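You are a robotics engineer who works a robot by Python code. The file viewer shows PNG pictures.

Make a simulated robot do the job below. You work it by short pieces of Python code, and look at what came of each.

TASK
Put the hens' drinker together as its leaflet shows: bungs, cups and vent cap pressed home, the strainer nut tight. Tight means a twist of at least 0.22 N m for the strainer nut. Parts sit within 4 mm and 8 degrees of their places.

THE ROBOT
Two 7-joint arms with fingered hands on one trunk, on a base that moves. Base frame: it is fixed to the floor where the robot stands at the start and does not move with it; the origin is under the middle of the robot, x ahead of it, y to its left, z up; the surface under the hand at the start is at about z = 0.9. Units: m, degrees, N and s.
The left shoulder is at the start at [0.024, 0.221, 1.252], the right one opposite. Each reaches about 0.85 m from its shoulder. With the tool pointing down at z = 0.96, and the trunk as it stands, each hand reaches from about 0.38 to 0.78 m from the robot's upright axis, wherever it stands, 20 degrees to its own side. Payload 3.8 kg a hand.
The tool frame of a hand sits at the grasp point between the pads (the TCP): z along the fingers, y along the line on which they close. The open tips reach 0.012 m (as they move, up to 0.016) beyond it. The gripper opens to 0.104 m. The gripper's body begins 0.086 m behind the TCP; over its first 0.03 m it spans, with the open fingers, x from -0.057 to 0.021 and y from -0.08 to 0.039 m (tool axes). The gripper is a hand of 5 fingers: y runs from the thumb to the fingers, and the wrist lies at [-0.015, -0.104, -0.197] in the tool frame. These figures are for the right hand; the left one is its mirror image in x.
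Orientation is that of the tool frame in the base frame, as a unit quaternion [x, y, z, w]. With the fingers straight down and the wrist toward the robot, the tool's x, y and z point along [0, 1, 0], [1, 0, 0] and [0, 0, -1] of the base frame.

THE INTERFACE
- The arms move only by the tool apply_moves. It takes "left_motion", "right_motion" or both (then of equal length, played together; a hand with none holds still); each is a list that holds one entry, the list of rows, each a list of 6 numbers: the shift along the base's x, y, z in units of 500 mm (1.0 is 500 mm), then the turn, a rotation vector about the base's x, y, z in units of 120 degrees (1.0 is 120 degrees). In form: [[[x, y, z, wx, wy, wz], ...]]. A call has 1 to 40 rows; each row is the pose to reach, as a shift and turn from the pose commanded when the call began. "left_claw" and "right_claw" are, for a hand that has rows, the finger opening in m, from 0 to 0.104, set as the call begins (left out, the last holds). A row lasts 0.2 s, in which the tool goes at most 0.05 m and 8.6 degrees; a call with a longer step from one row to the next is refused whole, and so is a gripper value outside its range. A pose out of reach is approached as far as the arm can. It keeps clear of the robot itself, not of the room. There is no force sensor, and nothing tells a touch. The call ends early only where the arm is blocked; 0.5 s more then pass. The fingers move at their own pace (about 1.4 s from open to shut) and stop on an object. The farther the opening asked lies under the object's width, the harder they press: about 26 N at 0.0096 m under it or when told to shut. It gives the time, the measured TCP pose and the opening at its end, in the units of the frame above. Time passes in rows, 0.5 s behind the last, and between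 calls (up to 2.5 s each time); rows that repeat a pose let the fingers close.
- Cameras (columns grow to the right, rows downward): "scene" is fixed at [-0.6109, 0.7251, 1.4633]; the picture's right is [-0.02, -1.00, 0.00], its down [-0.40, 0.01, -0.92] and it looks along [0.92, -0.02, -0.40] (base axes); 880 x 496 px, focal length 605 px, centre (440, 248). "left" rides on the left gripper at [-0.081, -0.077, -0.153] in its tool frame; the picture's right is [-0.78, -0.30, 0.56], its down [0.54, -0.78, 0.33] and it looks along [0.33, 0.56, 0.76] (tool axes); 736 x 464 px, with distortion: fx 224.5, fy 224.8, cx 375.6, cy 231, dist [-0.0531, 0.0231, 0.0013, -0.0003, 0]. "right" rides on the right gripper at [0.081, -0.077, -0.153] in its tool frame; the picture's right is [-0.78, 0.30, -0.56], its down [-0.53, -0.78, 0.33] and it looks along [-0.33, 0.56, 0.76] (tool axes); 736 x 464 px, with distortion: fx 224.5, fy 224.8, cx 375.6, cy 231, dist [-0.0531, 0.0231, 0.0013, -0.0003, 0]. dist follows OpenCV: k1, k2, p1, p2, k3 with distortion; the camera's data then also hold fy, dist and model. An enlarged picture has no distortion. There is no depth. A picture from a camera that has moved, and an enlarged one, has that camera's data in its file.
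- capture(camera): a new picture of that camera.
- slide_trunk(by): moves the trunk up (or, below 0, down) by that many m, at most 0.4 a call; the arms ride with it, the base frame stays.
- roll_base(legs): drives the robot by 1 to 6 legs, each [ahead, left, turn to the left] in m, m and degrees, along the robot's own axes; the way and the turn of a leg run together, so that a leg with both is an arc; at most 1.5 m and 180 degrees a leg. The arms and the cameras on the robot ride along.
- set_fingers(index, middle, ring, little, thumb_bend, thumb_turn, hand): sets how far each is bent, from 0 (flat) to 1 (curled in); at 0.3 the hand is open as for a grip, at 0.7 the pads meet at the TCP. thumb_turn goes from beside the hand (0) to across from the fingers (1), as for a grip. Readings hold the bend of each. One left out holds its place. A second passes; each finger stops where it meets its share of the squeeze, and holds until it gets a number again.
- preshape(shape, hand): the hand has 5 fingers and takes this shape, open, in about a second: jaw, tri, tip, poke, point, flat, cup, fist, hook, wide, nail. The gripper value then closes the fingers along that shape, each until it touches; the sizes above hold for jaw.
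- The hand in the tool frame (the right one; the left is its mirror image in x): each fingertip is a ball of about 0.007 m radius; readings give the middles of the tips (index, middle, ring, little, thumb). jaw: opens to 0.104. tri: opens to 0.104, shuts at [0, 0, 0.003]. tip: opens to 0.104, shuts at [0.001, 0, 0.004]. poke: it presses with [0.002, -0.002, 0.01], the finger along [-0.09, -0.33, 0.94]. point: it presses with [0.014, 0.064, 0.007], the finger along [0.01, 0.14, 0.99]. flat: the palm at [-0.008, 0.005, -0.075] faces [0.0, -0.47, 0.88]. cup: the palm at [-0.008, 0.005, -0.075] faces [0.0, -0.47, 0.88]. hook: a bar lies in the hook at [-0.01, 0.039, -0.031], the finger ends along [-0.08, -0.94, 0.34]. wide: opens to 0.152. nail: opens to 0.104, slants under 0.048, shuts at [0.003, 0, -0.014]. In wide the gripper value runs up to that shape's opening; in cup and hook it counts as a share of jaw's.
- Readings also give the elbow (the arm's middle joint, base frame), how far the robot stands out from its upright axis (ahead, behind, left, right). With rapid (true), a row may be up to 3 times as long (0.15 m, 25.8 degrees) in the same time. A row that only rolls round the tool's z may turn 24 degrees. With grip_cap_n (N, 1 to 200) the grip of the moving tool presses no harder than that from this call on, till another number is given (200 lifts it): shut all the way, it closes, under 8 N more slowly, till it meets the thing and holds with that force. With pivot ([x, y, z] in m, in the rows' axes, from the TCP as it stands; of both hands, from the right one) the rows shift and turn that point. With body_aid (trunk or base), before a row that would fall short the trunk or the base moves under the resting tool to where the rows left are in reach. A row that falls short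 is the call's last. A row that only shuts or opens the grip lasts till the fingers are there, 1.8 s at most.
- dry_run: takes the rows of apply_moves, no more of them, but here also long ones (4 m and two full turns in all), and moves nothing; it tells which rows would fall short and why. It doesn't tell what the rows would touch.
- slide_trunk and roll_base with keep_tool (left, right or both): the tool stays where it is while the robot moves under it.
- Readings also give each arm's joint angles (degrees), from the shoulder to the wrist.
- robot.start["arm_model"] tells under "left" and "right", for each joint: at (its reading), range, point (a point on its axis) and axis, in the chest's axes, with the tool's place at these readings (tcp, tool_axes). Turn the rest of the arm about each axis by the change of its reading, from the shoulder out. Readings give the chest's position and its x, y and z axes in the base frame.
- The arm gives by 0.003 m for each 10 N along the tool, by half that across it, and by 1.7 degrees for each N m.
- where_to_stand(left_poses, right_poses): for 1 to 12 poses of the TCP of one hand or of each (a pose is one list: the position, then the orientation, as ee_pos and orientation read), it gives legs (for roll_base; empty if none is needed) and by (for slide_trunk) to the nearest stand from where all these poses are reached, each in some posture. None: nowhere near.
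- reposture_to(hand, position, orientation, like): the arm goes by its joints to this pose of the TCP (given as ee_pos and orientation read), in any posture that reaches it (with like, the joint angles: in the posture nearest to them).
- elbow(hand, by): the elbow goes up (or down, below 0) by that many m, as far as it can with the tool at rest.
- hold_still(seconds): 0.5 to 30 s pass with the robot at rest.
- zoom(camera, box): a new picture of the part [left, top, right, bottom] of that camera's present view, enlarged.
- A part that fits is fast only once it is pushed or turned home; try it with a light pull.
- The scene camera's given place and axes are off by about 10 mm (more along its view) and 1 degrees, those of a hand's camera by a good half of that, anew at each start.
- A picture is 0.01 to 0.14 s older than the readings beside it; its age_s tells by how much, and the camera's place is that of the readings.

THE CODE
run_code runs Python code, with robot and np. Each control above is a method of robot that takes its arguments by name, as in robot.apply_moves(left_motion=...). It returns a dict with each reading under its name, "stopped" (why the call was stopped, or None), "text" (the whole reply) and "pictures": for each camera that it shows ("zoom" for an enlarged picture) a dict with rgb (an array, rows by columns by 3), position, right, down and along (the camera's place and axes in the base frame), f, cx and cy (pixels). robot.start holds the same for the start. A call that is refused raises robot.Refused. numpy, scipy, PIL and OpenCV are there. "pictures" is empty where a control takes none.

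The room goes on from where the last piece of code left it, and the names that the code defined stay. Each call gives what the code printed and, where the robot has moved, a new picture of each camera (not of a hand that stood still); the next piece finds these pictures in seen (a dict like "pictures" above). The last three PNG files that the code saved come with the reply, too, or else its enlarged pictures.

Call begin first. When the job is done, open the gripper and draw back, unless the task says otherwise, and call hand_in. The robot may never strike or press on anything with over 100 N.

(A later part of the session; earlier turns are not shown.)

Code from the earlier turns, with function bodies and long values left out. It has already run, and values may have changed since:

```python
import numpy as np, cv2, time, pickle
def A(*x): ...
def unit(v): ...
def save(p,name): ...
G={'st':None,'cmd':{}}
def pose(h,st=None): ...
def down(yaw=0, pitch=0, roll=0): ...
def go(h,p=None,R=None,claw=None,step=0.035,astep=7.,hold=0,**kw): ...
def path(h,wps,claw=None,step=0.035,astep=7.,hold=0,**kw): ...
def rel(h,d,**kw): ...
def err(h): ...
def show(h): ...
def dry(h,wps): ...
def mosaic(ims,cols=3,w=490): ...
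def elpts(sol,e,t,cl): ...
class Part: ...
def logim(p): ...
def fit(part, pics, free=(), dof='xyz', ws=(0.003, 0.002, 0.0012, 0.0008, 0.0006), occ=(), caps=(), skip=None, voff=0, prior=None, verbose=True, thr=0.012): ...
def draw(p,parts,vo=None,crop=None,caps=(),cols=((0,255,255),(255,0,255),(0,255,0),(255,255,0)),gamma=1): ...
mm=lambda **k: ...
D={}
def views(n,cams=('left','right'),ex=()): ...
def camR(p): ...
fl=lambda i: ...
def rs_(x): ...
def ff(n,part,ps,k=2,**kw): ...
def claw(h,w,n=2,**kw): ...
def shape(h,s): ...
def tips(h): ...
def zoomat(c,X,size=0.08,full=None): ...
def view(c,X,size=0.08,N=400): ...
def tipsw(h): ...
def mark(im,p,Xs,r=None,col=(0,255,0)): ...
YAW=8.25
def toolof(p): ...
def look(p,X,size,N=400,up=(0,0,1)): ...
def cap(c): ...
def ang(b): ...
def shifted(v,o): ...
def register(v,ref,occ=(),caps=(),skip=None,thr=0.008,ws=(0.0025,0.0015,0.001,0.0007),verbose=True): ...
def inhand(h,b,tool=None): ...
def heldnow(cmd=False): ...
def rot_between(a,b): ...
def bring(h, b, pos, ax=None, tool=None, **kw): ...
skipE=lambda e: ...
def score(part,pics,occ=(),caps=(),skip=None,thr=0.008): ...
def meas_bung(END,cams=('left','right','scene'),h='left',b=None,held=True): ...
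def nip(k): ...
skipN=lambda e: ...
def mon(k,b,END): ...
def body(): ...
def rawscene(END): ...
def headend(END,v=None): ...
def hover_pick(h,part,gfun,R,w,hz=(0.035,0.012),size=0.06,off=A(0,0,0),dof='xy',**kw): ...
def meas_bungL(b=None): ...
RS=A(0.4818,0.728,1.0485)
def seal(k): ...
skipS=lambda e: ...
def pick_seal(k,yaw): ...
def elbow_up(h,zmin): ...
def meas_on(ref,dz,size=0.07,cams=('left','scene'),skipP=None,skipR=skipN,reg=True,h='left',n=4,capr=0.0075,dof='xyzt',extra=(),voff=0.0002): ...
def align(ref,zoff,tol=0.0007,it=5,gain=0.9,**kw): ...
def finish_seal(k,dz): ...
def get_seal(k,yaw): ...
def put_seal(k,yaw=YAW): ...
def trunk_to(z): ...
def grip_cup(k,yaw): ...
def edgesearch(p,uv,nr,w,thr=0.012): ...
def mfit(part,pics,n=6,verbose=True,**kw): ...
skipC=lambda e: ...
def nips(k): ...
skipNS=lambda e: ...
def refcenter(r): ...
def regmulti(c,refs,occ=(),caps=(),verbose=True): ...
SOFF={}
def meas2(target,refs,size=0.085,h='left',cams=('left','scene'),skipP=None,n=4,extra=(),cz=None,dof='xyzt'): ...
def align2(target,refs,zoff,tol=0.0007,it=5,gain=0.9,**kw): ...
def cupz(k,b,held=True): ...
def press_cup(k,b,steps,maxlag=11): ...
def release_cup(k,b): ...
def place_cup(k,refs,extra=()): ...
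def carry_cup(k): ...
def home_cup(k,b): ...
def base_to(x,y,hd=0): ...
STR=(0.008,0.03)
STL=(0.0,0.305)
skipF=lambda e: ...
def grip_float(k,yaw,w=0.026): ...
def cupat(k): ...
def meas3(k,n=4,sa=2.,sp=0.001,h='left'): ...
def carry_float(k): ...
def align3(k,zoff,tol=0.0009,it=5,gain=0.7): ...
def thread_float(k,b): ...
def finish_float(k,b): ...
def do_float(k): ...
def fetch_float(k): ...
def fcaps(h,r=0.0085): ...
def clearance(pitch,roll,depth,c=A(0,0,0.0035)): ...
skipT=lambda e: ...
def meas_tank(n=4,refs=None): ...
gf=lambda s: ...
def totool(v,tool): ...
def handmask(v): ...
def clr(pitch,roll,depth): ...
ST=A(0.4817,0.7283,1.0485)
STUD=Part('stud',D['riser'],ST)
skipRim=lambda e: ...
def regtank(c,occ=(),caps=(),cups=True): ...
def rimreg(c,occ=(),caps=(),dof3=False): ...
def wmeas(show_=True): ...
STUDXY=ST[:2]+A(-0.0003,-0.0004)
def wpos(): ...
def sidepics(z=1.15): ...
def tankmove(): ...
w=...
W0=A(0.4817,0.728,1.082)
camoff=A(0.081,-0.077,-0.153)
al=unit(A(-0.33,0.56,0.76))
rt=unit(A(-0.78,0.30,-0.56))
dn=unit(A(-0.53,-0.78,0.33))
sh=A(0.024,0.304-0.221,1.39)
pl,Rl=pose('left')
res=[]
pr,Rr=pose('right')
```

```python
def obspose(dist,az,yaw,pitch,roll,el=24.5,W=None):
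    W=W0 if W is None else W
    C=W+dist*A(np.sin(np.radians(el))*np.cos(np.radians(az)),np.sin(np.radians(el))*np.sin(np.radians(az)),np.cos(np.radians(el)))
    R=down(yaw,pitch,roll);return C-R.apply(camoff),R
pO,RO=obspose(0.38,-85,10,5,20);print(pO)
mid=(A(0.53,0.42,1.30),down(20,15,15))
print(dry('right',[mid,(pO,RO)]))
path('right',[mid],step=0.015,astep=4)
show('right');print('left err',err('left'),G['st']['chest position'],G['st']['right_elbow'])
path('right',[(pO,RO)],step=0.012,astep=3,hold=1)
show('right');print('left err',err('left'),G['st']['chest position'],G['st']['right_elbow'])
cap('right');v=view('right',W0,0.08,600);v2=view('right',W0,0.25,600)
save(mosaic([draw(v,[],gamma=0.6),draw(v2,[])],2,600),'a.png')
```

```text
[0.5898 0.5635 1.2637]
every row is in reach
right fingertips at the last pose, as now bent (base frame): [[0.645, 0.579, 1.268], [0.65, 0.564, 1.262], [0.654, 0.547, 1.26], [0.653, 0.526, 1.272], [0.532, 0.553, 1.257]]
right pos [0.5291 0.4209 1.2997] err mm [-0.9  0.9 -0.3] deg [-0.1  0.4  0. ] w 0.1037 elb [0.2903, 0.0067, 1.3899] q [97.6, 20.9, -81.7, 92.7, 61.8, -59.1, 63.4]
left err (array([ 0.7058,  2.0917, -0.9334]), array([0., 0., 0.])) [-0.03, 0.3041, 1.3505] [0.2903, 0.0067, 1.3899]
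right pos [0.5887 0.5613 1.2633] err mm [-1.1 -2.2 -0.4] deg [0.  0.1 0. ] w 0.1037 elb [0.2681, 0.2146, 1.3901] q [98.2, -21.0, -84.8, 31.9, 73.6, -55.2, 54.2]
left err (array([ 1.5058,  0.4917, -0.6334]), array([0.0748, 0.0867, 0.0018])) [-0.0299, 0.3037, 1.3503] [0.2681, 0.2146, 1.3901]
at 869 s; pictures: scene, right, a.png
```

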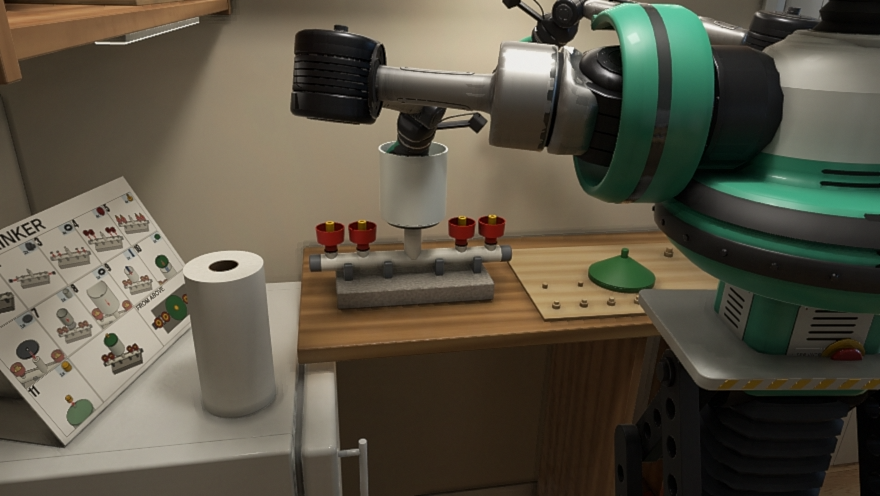

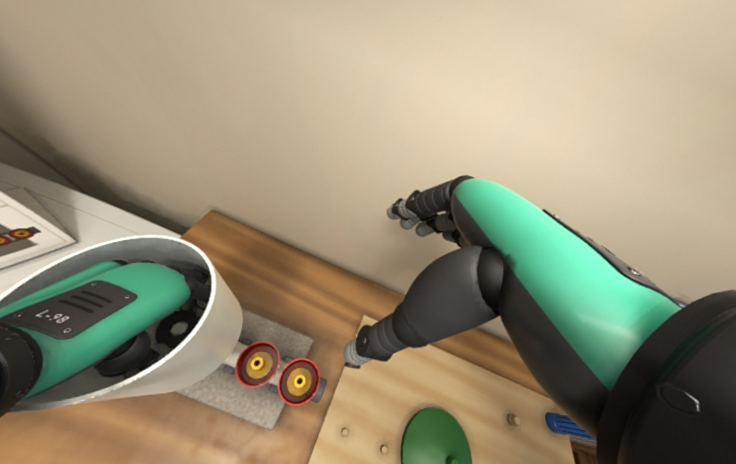

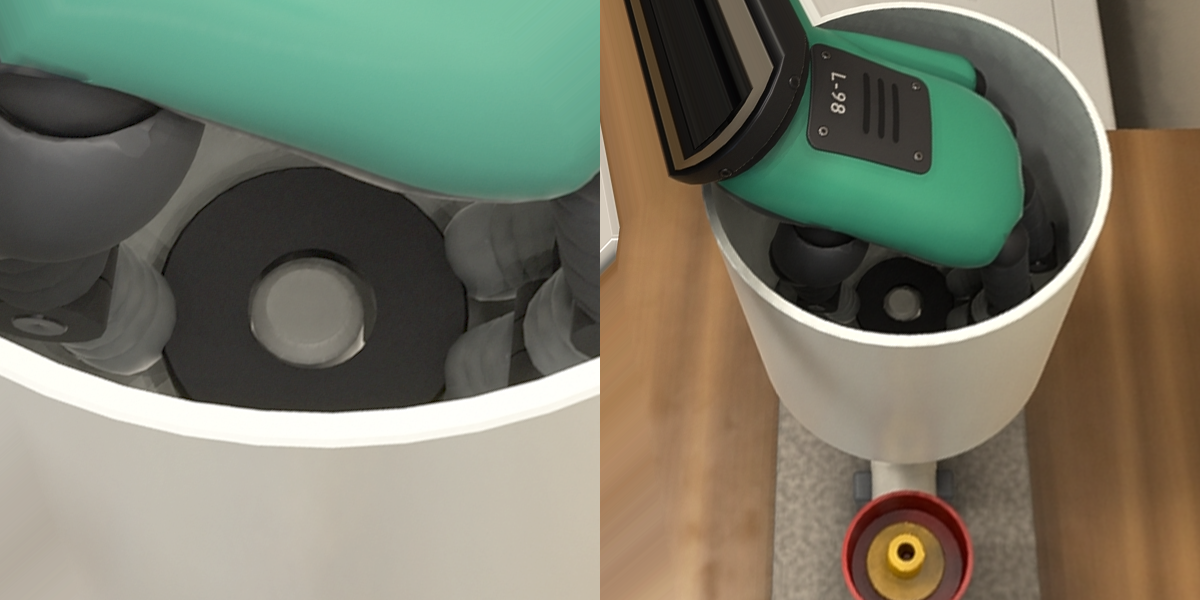

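```python
rel('left',[-0.0003,-0.0003,-0.0025],step=0.0013,hold=1)
w,o,b=wpos();print(tips('left')[[0,1,4]].ravel()*1000)
cap('scene');rimreg('scene',[],fcaps('left',0.009))
cap('right');v=view('right',W0,0.06,600);v2=view('scene',A(0.482,0.728,1.15),0.25,600)
save(mosaic([draw(v,[],gamma=0.6),G['rimleft'],draw(v2,[])],3,600),'a.png')
```

```text
rim left [-0.94  0.38  0.98] n 176 med 0.10 inl 0.68
washer top rel stud (mm) [-0.89  1.89] z 1.0808 err [0.5 1.8 0.4] [0.1 0.1 0.1]
[ -8.5  22.    3.9   9.1  23.3   3.9  -0.8 -27.8   3.1]
  rim scene [0.05 0.53 0.38] n 267 med 0.08 inl 0.73
at 870 s; pictures: scene, a.png
```

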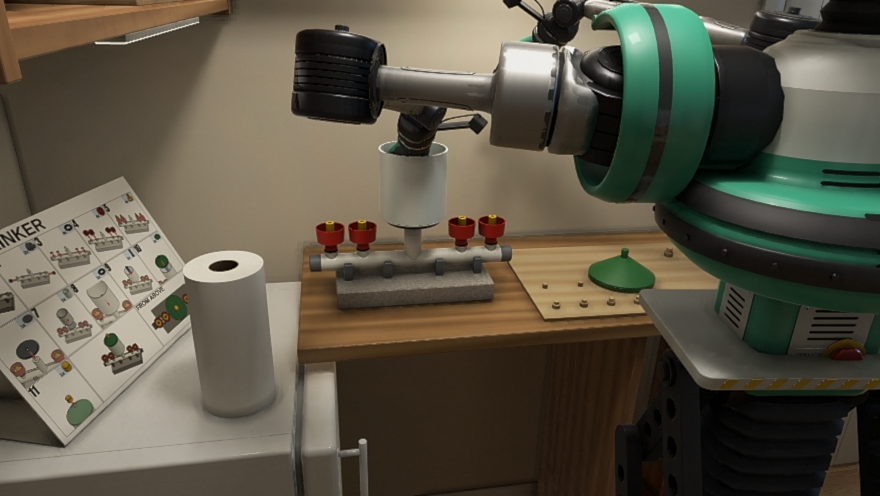

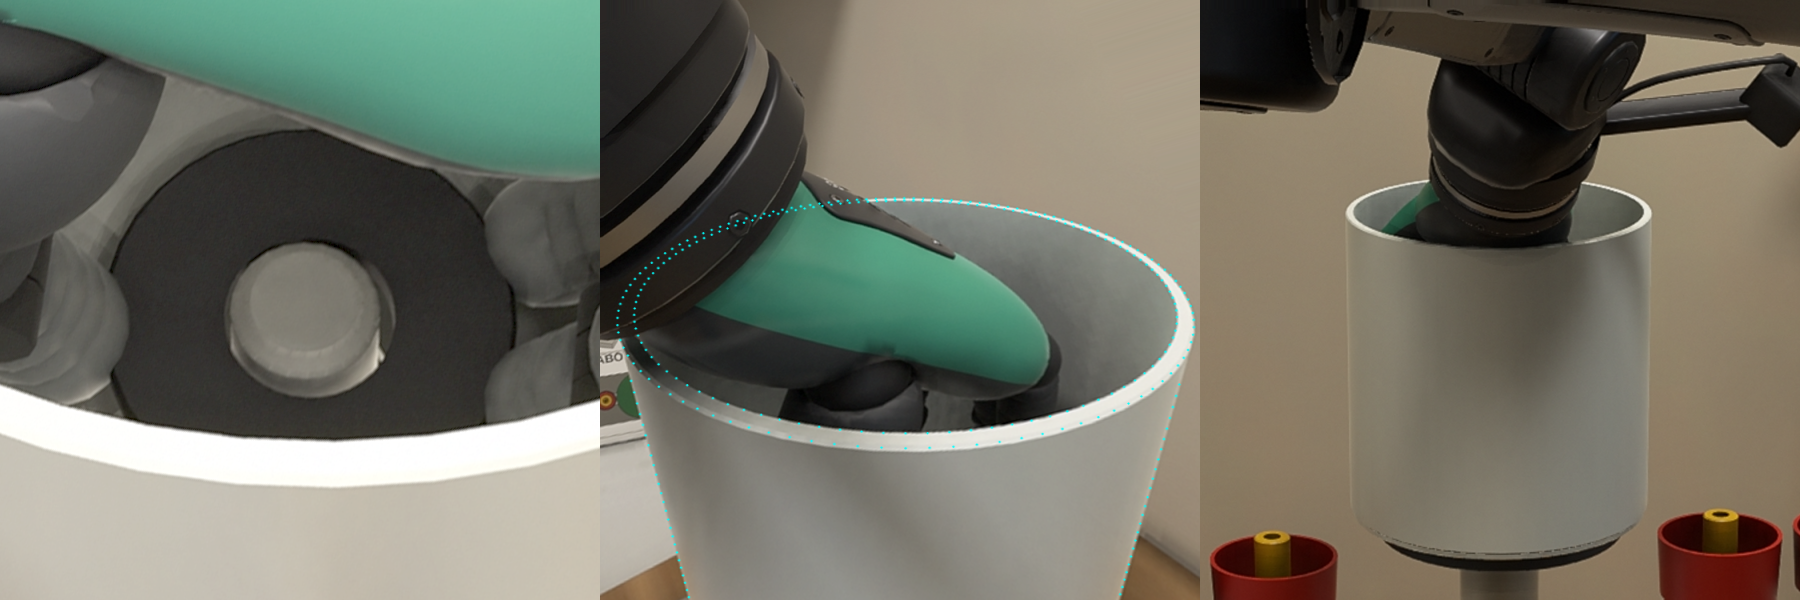

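```python
show('left')
claw('left',0.040,5);show('left');print(tips('left')[[0,1,4]].ravel()*1000)
cap('scene');rimreg('scene',[],fcaps('left',0.009))
cap('right');v=view('right',W0-A(0,0,0.01),0.08,600);v2=view('scene',A(0.482,0.728,1.15),0.25,600)
save(mosaic([draw(v,[],gamma=0.6),draw(v2,[])],2,600),'a.png')
```

```text
left pos [0.4833 0.7295 1.0823] err mm [0.5 1.8 0.4] deg [0.1 0.1 0.1] w 0.033 elb [0.0798, 0.8077, 1.3632] q [113.5, 80.6, -126.7, 104.7, 62.3, -49.1, 43.3]
left pos [0.4828 0.729  1.0816] err mm [ 0.   1.3 -0.3] deg [-0.   0.3  0.1] w 0.0391 elb [0.0798, 0.8077, 1.3632] q [113.5, 80.6, -126.7, 104.8, 62.5, -49.2, 43.1]
[ -8.9  26.2   3.9   9.1  26.6   3.6  -0.3 -30.    3.3]
  rim scene [0.29 0.53 0.25] n 273 med 0.14 inl 0.62
at 872 s; pictures: scene, left, a.png
```

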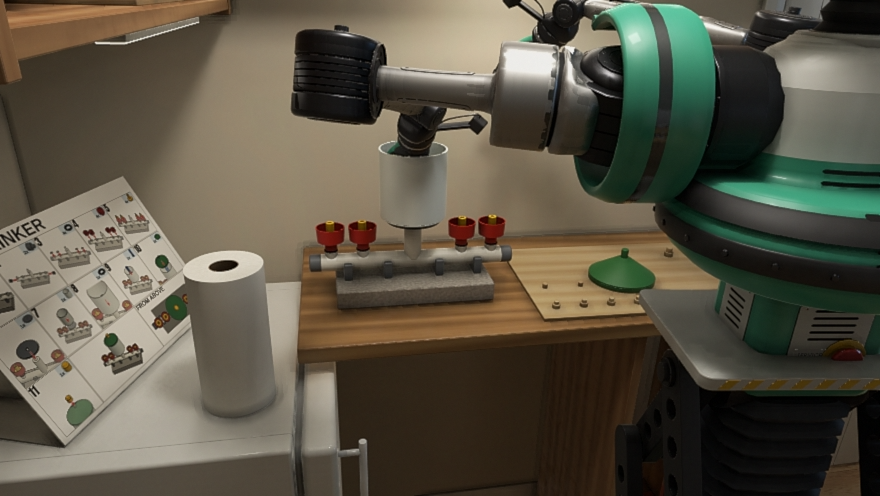

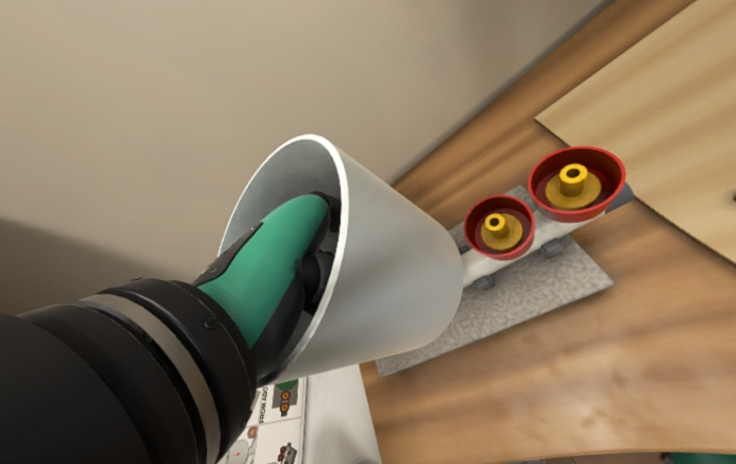

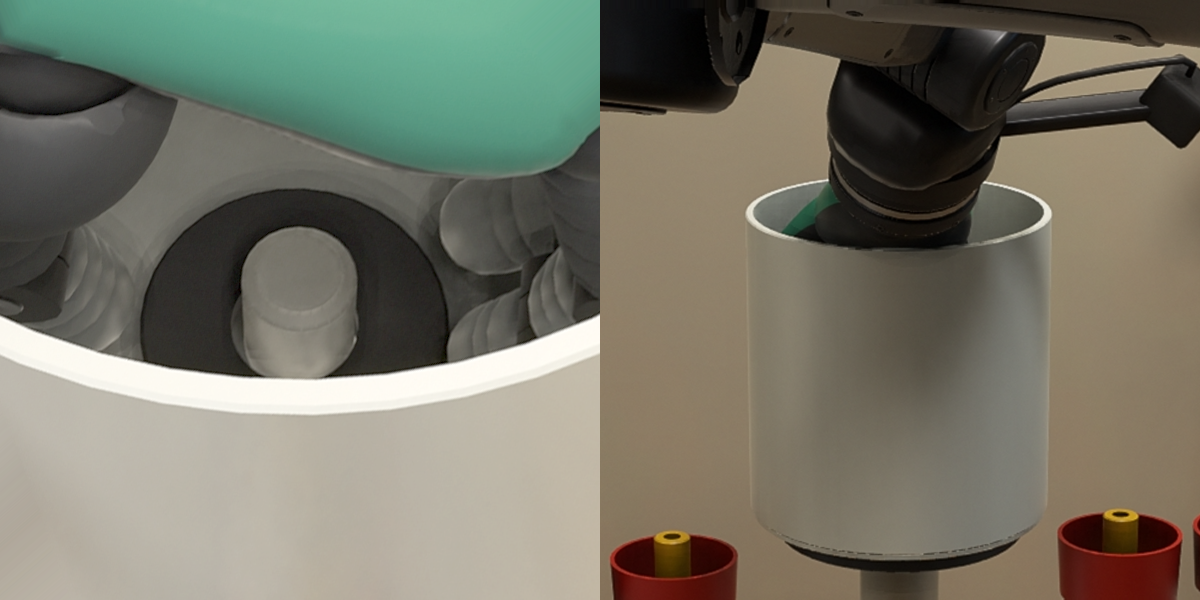

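```python
claw('left',0.030,3)
rel('left',[0.0005,0,0.02],step=0.004)
rel('left',[0.001,-0.001,0.04],step=0.008,hold=1);print(err('left'))
cap('right');v=view('right',W0-A(0,0,0.01),0.08,600)
path('right',[mid],step=0.02,astep=4)
rel('left',[0,0,0.085],step=0.012,hold=1);print(err('left'))
G['held']=None
cap('scene');rimreg('scene',[],fcaps('left',0.009))
go('left',A(RS[0]+0.06,RS[1]+0.09,1.235),down(YAW),step=0.02,hold=1)
cap('left');v2=view('left',A(0.4817,0.728,1.065),0.14,600)
save(mosaic([draw(v,[],gamma=0.6),draw(v2,[],gamma=0.7)],2,600),'a.png')
```

```text
(array([0.3058, 0.2917, 0.0666]), array([0., 0., 0.]))
(array([ 1.2058, -0.1083,  0.5666]), array([-0.0119,  0.1614,  0.0056]))
  rim scene [0.07 0.57 0.35] n 287 med 0.06 inl 0.80
at 882 s; pictures: scene, right, left, a.png
```

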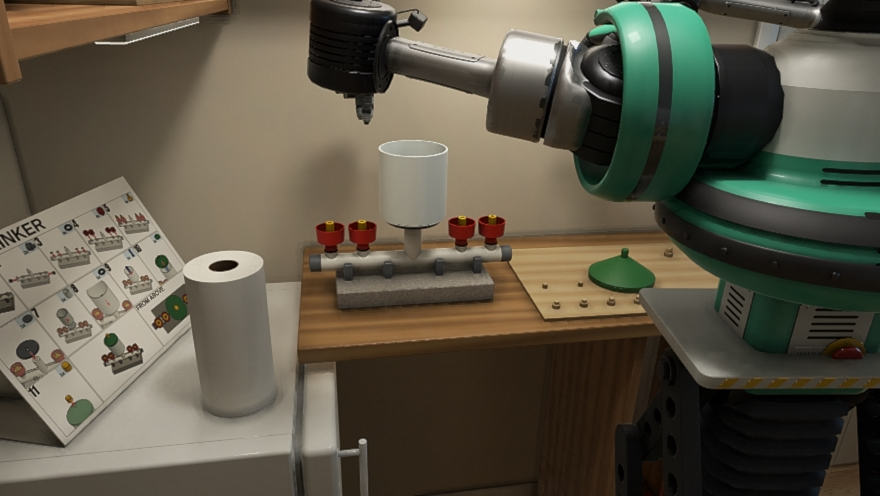

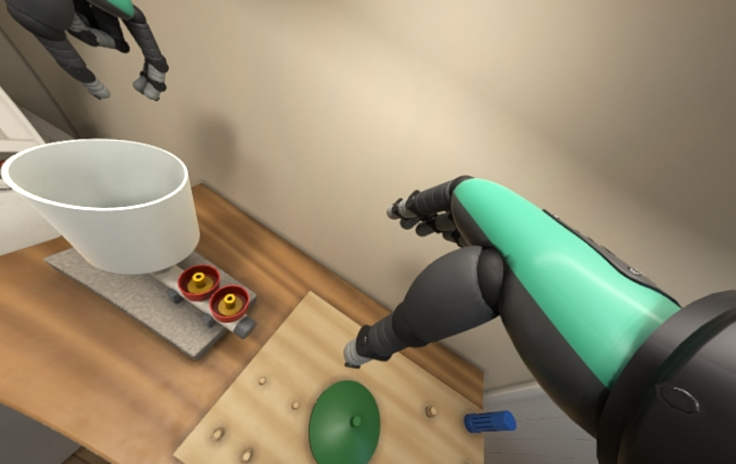

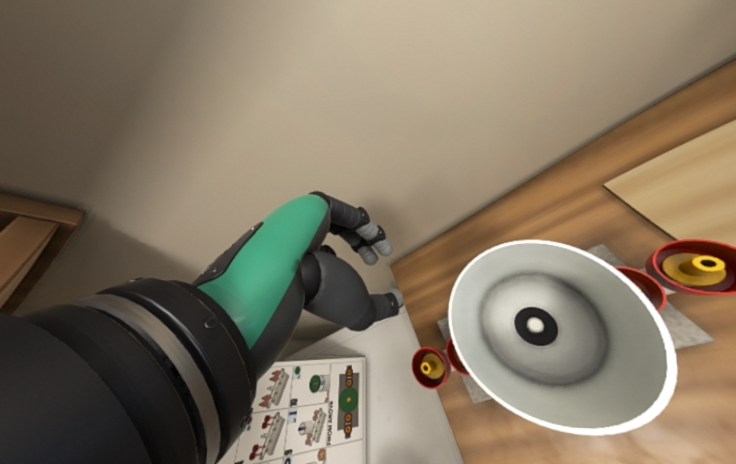

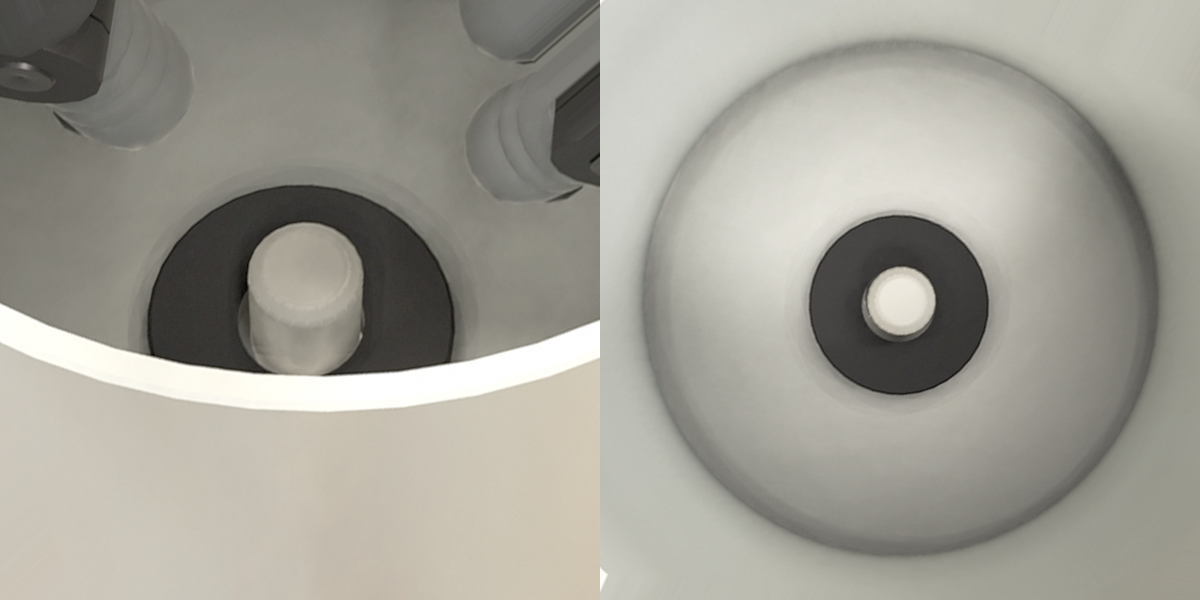

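```python
o=rimreg('left',[],fcaps('left',0.008))
vv=shifted(v2,o)
wsh=fit(Part('ring',D['washer'],A(0.4817,0.728,1.0605)),[vv],dof='xy');print(wsh.pos-ST)
print(STUD, STUD.d if hasattr(STUD,'d') else STUD.__dict__)
path('right',[(A(0.50,0.15,1.25),down(30,60)),(A(0.46,-0.12,1.22),down(20,70))],step=0.03,astep=6)
go('left',A(0.46,0.56,1.26),down(0),step=0.03)
show('left');show('right')
NUT0=A(0.687,0.045,0.908)
for yaw in (0,-10,-20):
    R=down(yaw)
    print(yaw,robot.where_to_stand(left_poses=[list(map(float,np.r_[NUT0+A(0,0,z),R.as_quat()])) for z in (0.10,0.16)])['text'][:300])
```

```text
rim left [-0.46  1.18 -0.69] n 240 med 0.08 inl 0.97
ring pos [0.4809 0.729  1.0605] ax [0. 0. 1.] tilt 0.0 {} n 193 med 0.25 inl 0.41
[-0.0008  0.0007  0.012 ]
stud pos [0.4817 0.7283 1.0485] ax [0. 0. 1.] {'R': 0.017, 'hb': 0.06, 'r': 0.0075, 'h': 0.034, 'c': 0.001}
left pos [0.4614 0.5599 1.2602] err mm [ 1.4 -0.1  0.2] deg [ 0.1 -0.4  0.2] w 0.0295 elb [0.1151, 0.7919, 1.4108] q [124.4, 70.9, -109.3, 119.1, 77.8, -71.2, 50.3]
right pos [ 0.4592 -0.1215  1.2197] err mm [-0.8 -1.5 -0.3] deg [0.2 0.1 0.1] w 0.1037 elb [-0.0629, -0.1386, 1.1731] q [-30.0, 46.0, 33.2, 107.0, -12.8, 30.2, 71.8]
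0 legs: [[0.075, -0.225, 0.0], [0.0, 0.0, -15.0]]
by: -0.1
-10 legs: [[0.075, -0.15, 0.0], [0.0, 0.0, -30.0]]
by: 0.0
-20 legs: [[0.075, -0.15, 0.0], [0.0, 0.0, -30.0]]
by: 0.0
at 890 s; pictures: scene, right, left, 2088_zoom.png
```

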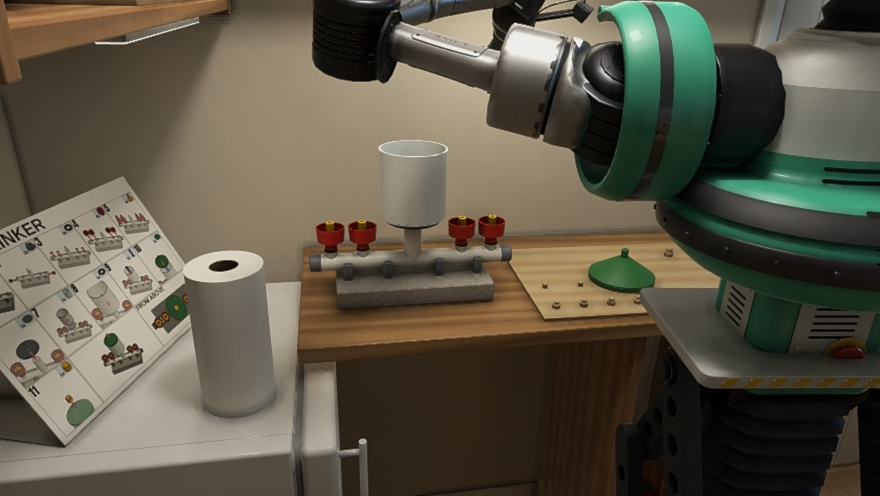

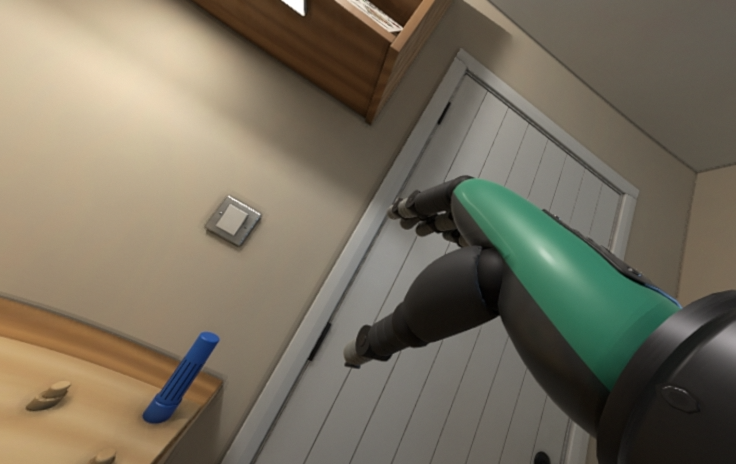

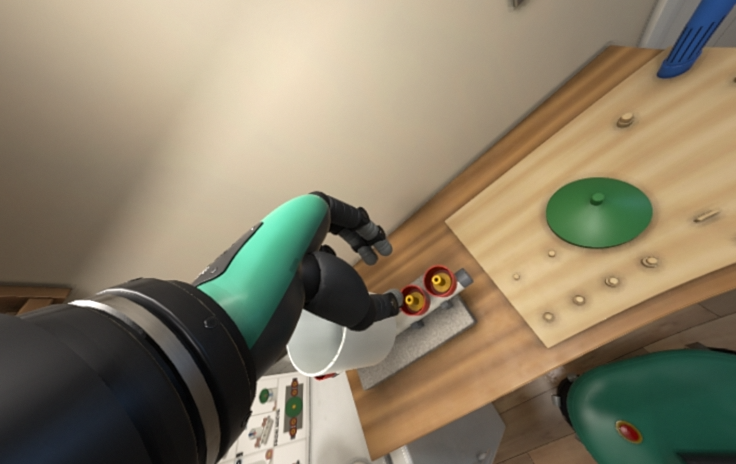

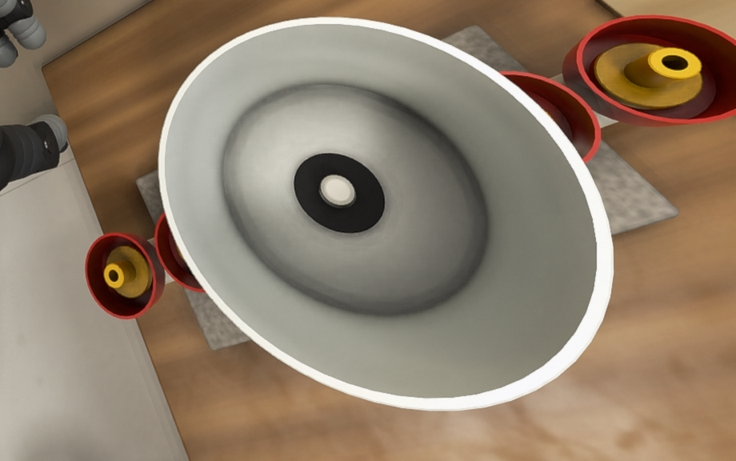

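```python
print(STR)
base_to(0.0,-0.07)
trunk_to(1.29)
show('left');show('right')
for yaw in (0,-10,-20):
    R=down(yaw)
    print(yaw,dry('left',[(A(0.60,0.10,1.12),R),(NUT0+A(0,0,0.16),R),(NUT0+A(0,0,0.10),R)]))
```

```text
(0.008, 0.03)
base [-0.0006, -0.0687, -0.1]
left pos [0.4636 0.1838 1.1983] err mm [0. 0. 0.] deg [0. 0. 0.] w 0.0295 elb [0.1367, 0.4164, 1.2805] q [78.2, 70.0, -56.8, 120.5, 68.9, -84.9, 46.5]
right pos [ 0.4596 -0.4966  1.157 ] err mm [0. 0. 0.] deg [0. 0. 0.] w 0.1037 elb [-0.0667, -0.5215, 1.1285] q [-33.6, 48.6, 34.3, 108.0, -3.6, 30.0, 64.7]
0 every row is in reach
left fingertips at the last pose, as now bent (base frame): [[0.708, 0.035, 1.003], [0.708, 0.053, 1.003], [0.679, 0.069, 1.062], [0.678, 0.08, 1.069], [0.663, 0.044, 1.004]]
-10 every row is in reach
left fingertips at the last pose, as now bent (base frame): [[0.706, 0.031, 1.003], [0.71, 0.049, 1.003], [0.684, 0.07, 1.062], [0.685, 0.081, 1.069], [0.664, 0.048, 1.004]]
-20 every row is in reach
left fingertips at the last pose, as now bent (base frame): [[0.704, 0.028, 1.003], [0.71, 0.045, 1.003], [0.688, 0.07, 1.062], [0.691, 0.081, 1.069], [0.665, 0.052, 1.004]]
at 894 s; pictures: scene, right, left
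```

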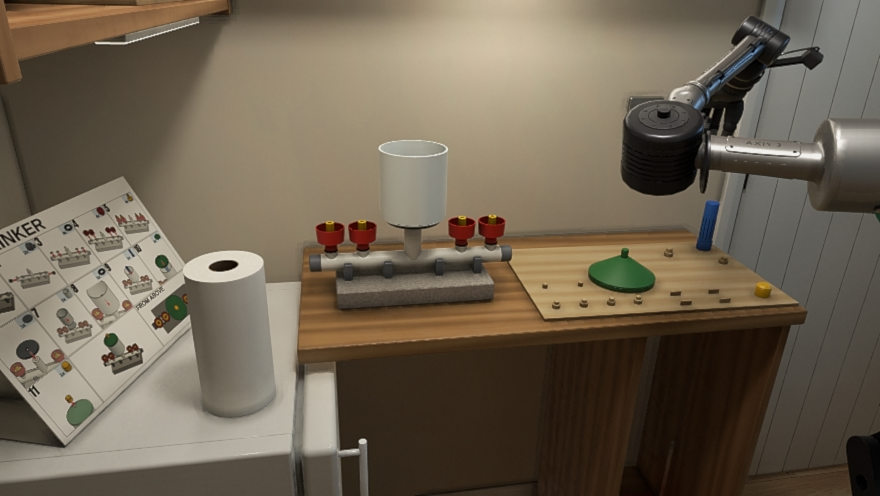

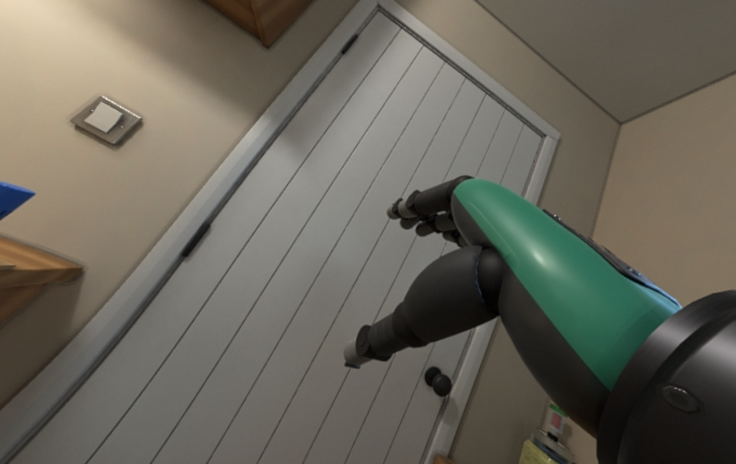

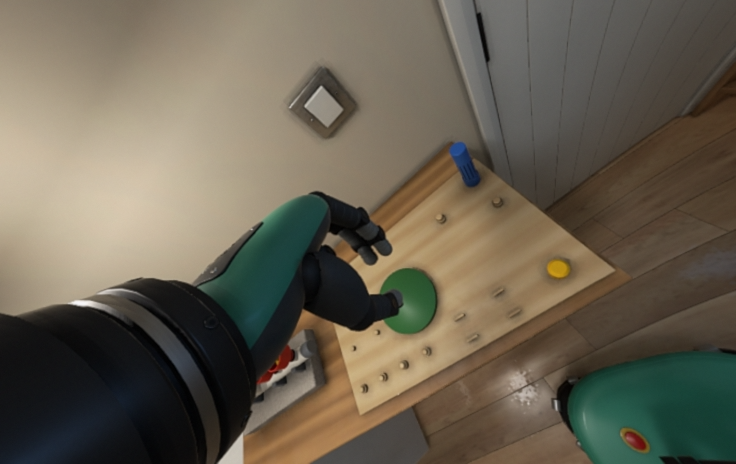

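```python
RN=down(-10)
NUT=Part('nut',D['nut'],A(0.687,0.045,0.908))
path('left',[(A(0.60,0.10,1.12),RN),(NUT0+A(0,0,0.165),RN)],claw=0.055,step=0.025,hold=1)
print(tips('left')*1000)
cap('left');v=view('left',NUT0+A(0,0,0.06),0.16,600)
NUT=mfit(NUT,[v],n=6,dof='xy',caps=fcaps('left'))
v2=view('scene',NUT0+A(0,0,0.08),0.25,600)
save(mosaic([draw(v,NUT,gamma=0.6),draw(v,[],gamma=0.6),draw(shifted(v2,SOFF['cur']),NUT)],3,600),'a.png')
```

```text
[[ -8.7  34.5   3.2]
 [  9.2  35.4   4. ]
 [ 25.6  -6.3 -55.4]
 [ 35.6  -7.7 -61.7]
 [ -0.2 -35.    2.9]]
nut pos [0.6874 0.0451 0.908 ] ax [0. 0. 1.] tilt 0.0 score 0.53
at 898 s; pictures: scene, left, a.png
```

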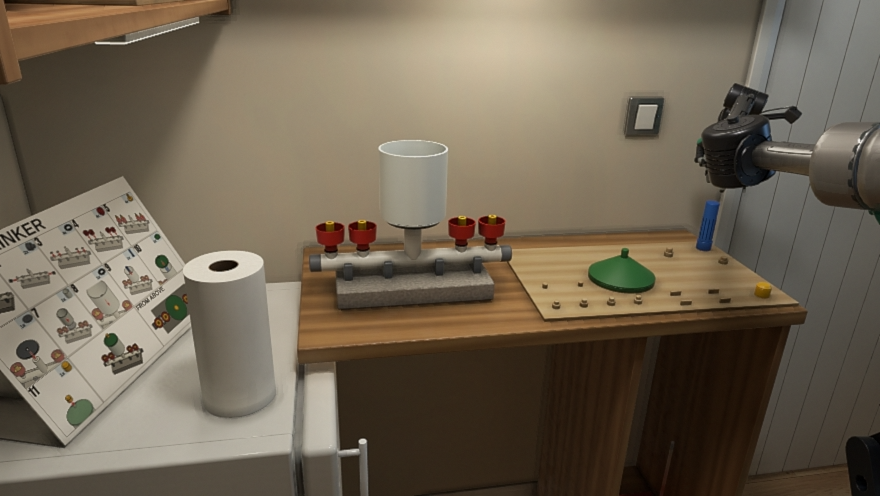

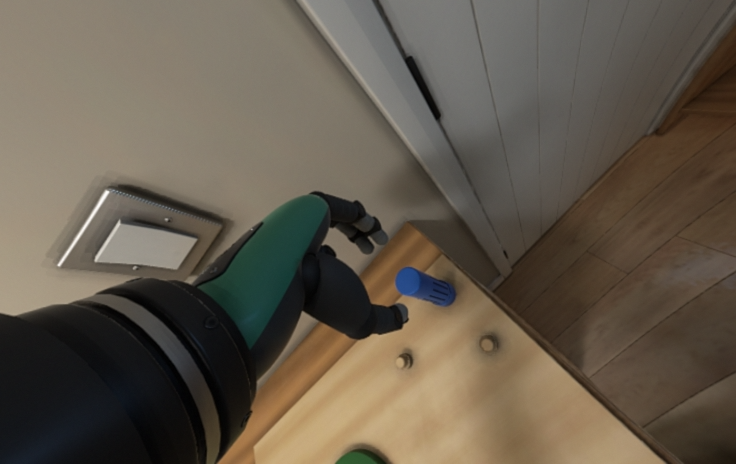

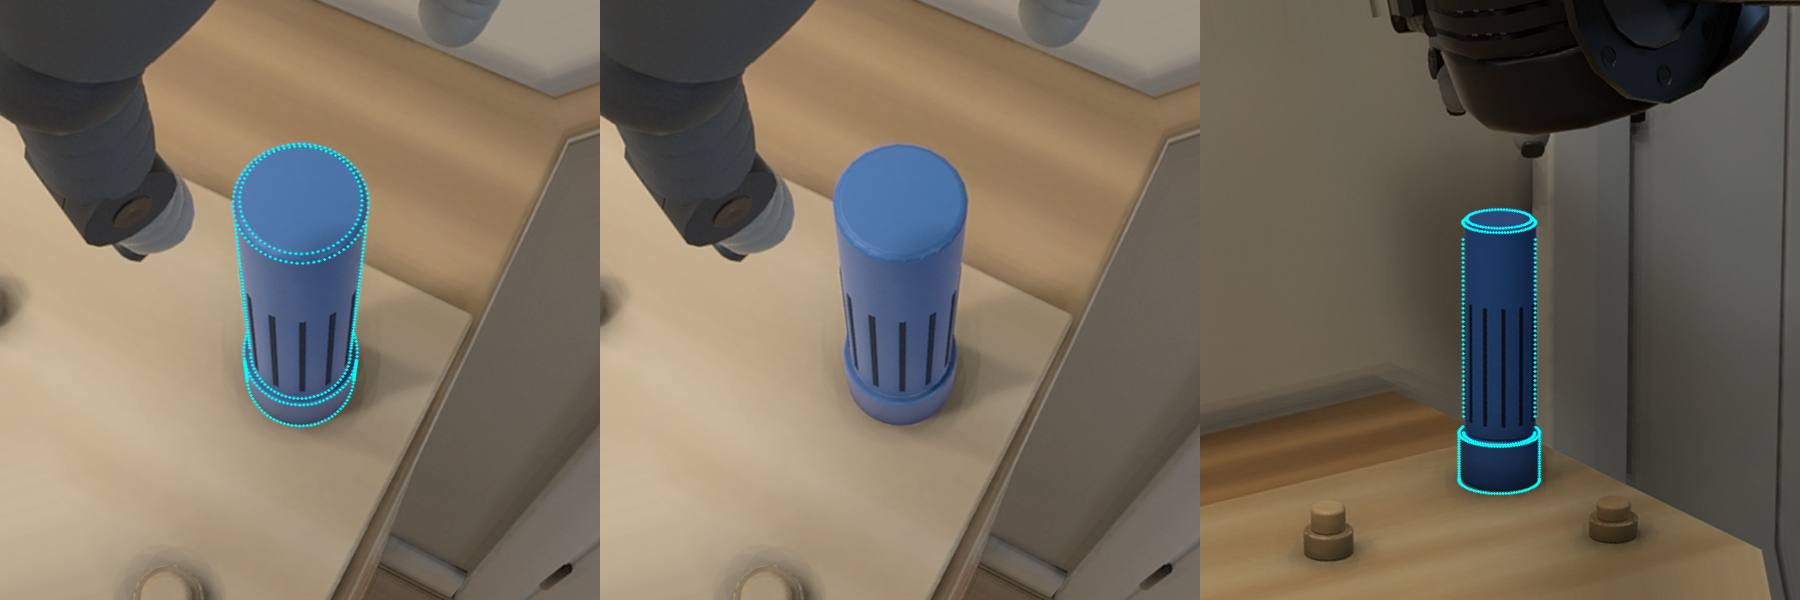

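```python
gn=lambda c:c.pos+A(0,0,0.115-0.017+0.0035)-RN.apply([0,0.001,0])
NUT,d,im=hover_pick('left',NUT,gn,RN,0.046,hz=(0.045,0.025),size=0.14,off=A(0,0,0.07))
if np.linalg.norm(d)>0.0012: rel('left',d,hold=1)
claw('left',0.0,8,grip_cap_n=10);print(tips('left')[[0,1,4]].ravel()*1000,err('left'));show('left')
cap('left');v=view('left',NUT.pos+A(0,0,0.07),0.14,600)
N2=mfit(NUT,[v],n=6,dof='xyt',caps=fcaps('left',0.007))
save(mosaic([im[-1],draw(v,N2,gamma=0.6)],2,600),'a.png')
```

```text
nut pos [0.6869 0.0453 0.908 ] ax [0. 0. 1.] tilt 0.0 score 0.48
nut pos [0.6872 0.0452 0.908 ] ax [0. 0. 1.] tilt 0.0 score 0.48
nut pos [0.6872 0.0437 0.908 ] ax [0. 0. 1.] tilt 0.0 score 0.52
left over [ 0.3 -0.7 -1. ] err [ 0.4 -1.8 -2.3]
[ -9.2  16.7   4.    9.1  18.2   3.6  -1.  -19.4   3. ] (array([ 0.491 , -2.384 , -1.5473]), array([ 0.0737, -0.0878,  0.1834]))
left pos [0.6877 0.0434 1.0092] err mm [ 0.5 -2.4 -1.5] deg [ 0.1 -0.1  0.2] w 0.0222 elb [0.2885, 0.2215, 1.2099] q [73.7, 19.6, -69.5, 53.7, 53.1, -56.9, 25.2]
nut pos [0.6863 0.0429 0.908 ] ax [0.006 0.008 1.   ] tilt 0.5 score 0.60
at 905 s; pictures: scene, left, a.png
```

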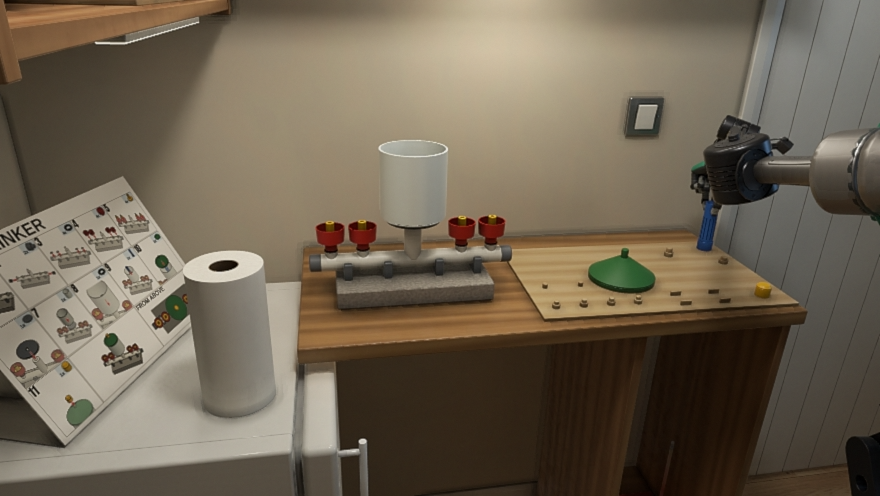

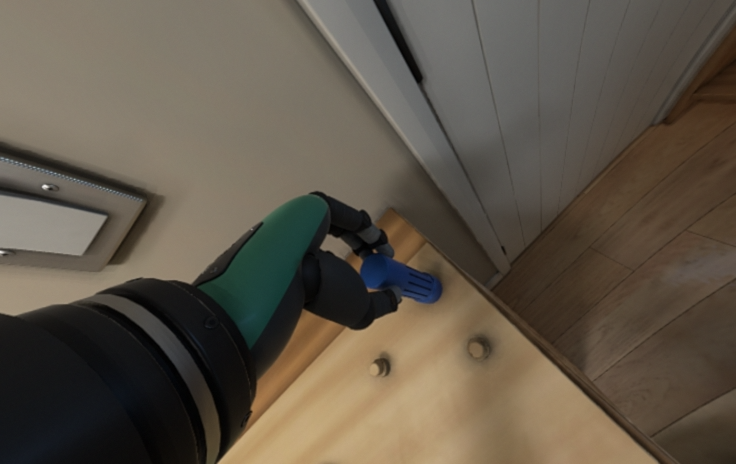

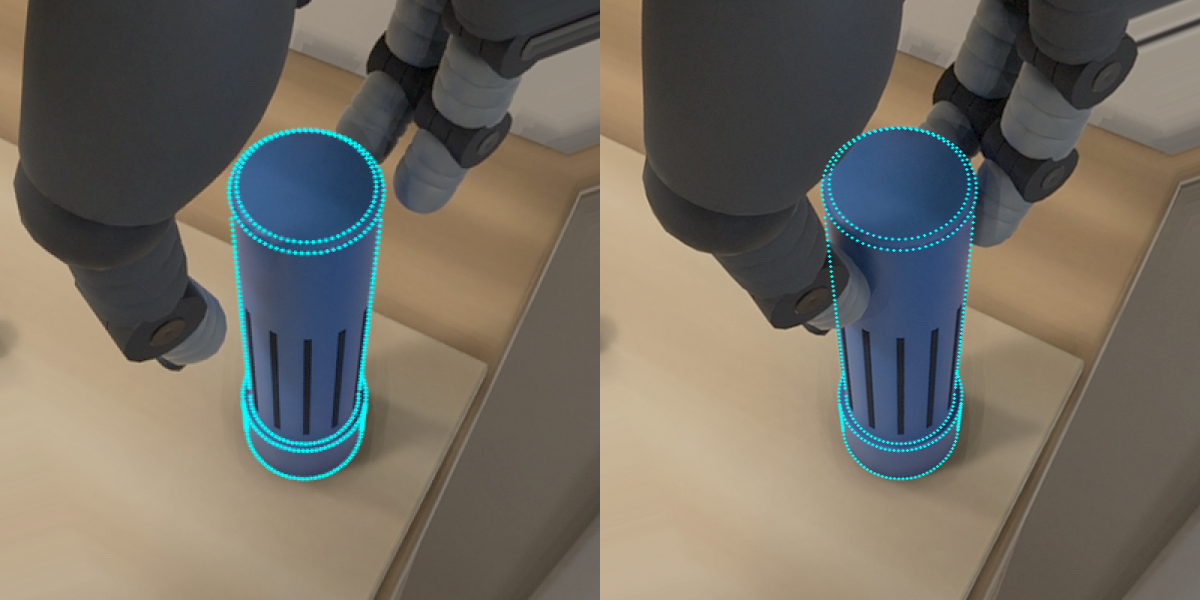

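```python
inhand('left',N2,v['tool'])
rel('left',[0,0,0.012],step=0.004,hold=1);print(err('left'))
rel('left',[-0.001,0,0.035],step=0.007,hold=1);print(err('left'));show('left')
cap('left');b=heldnow();v=view('left',b.pos+A(0,0,0.06),0.14,600)
N3=mfit(b,[v],n=6,dof='xyzt',prior=0.001,caps=fcaps('left',0.007));inhand('left',N3,v['tool']);print(G['held'][2]*1000,G['held'][3])
v2=view('scene',b.pos+A(0,0,0.04),0.25,600)
save(mosaic([draw(v,N3,gamma=0.6),draw(shifted(v2,SOFF['cur']),N3)],2,600),'a.png')
```

```text
(array([-0.209 , -0.184 ,  0.9527]), array([ 0.0737, -0.0878,  0.1834]))
(array([ 1.091 , -0.084 , -1.3473]), array([ 0.0737, -0.0878,  0.1834]))
left pos [0.6873 0.0457 1.0564] err mm [ 1.1 -0.1 -1.3] deg [ 0.1 -0.1  0.2] w 0.0222 elb [0.2957, 0.2283, 1.2318] q [77.7, 20.8, -69.2, 56.3, 55.3, -61.5, 25.4]
nut pos [0.6872 0.0449 0.9554] ax [0.003 0.006 1.   ] tilt 0.4 score 0.62
[ -1.1196  -0.489  101.0085] [ 0.0094  0.0036 -0.9999]
at 907 s; pictures: scene, left, a.png
```

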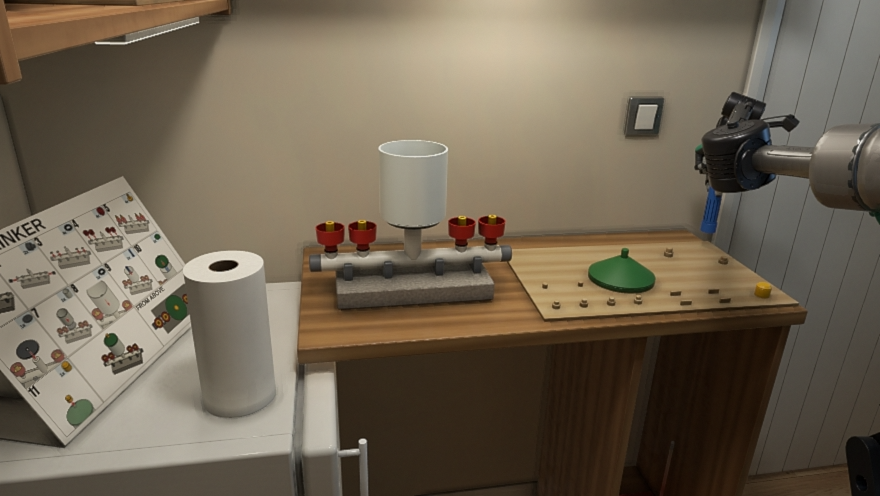

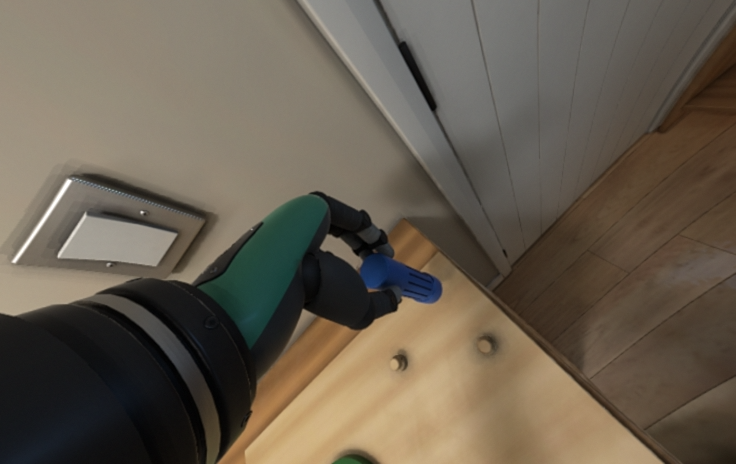

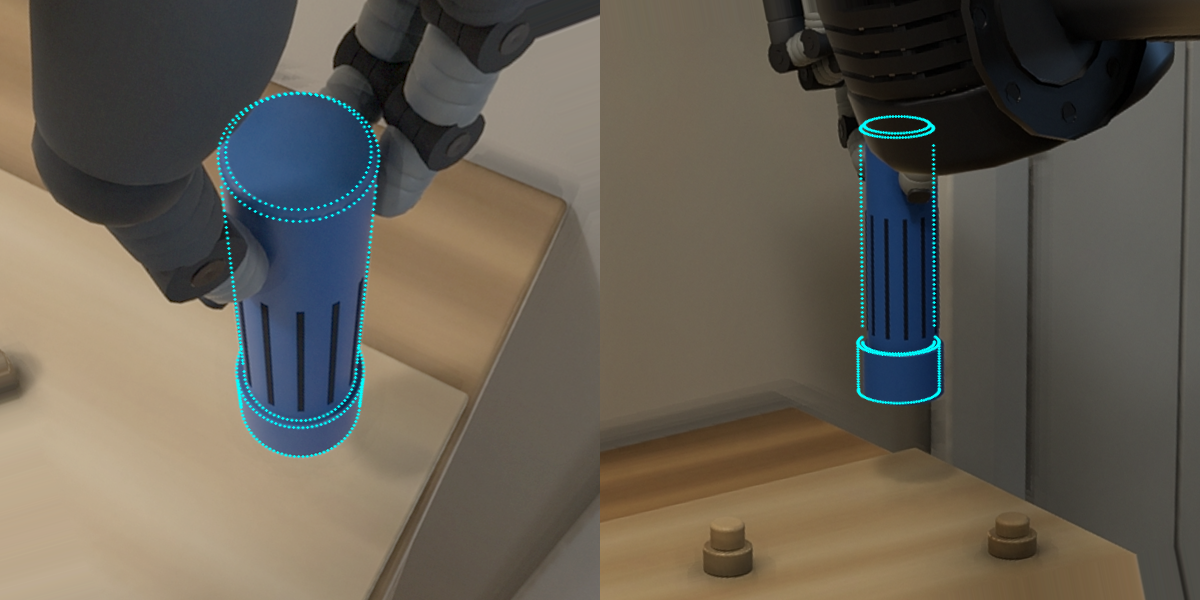

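```python
path('left',[(A(0.66,0.06,1.12),RN),(A(0.50,0.14,1.19),down(0))],step=0.02,astep=3,hold=1)
trunk_to(1.36)
show('left')
base_to(*STL[:2])
show('left');show('right')
path('right',[(A(0.48,0.20,1.25),down(30,60))],step=0.03,astep=6)
print(dry('left',[(A(0.48,0.56,1.305),down(YAW)),(A(0.4817,0.728,1.305),down(YAW)),(A(0.4817,0.728,1.20),down(YAW))]))
cap('left');b=heldnow();v=view('left',b.pos+A(0,0,0.06),0.14,600)
N3=mfit(b,[v],n=6,dof='xyzt',prior=0.001,caps=fcaps('left',0.007));inhand('left',N3,v['tool']);print(G['held'][2]*1000,G['held'][3])
```

```text
left pos [0.5003 0.1404 1.2577] err mm [0. 0. 0.] deg [0. 0. 0.] w 0.0217 elb [0.2024, 0.357, 1.2827] q [61.4, 48.7, -39.1, 112.1, 52.8, -97.0, 42.2]
base [-0.0036, 0.2991, 0.5]
left pos [0.4968 0.5114 1.2578] err mm [0. 0. 0.] deg [0. 0. 0.] w 0.0217 elb [0.1985, 0.7234, 1.2828] q [61.7, 48.6, -39.2, 112.0, 52.9, -97.1, 42.2]
right pos [ 0.4606 -0.1262  1.2278] err mm [0. 0. 0.] deg [0. 0. 0.] w 0.1037 elb [-0.0632, -0.161, 1.2049] q [-34.9, 51.0, 32.9, 106.9, 1.3, 29.8, 60.8]
every row is in reach
left fingertips at the last pose, as now bent (base frame): [[0.499, 0.72, 1.197], [0.497, 0.738, 1.198], [0.474, 0.751, 1.266], [0.47, 0.762, 1.272], [0.462, 0.723, 1.198]]
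nut pos [0.4967 0.5098 1.1575] ax [-0.015 -0.018  1.   ] tilt 1.4 score 0.43
[  0.6206   0.4223 101.3067] [-0.016  -0.0131 -0.9998]
at 918 s; pictures: scene, right, left, 2138_zoom.png
```

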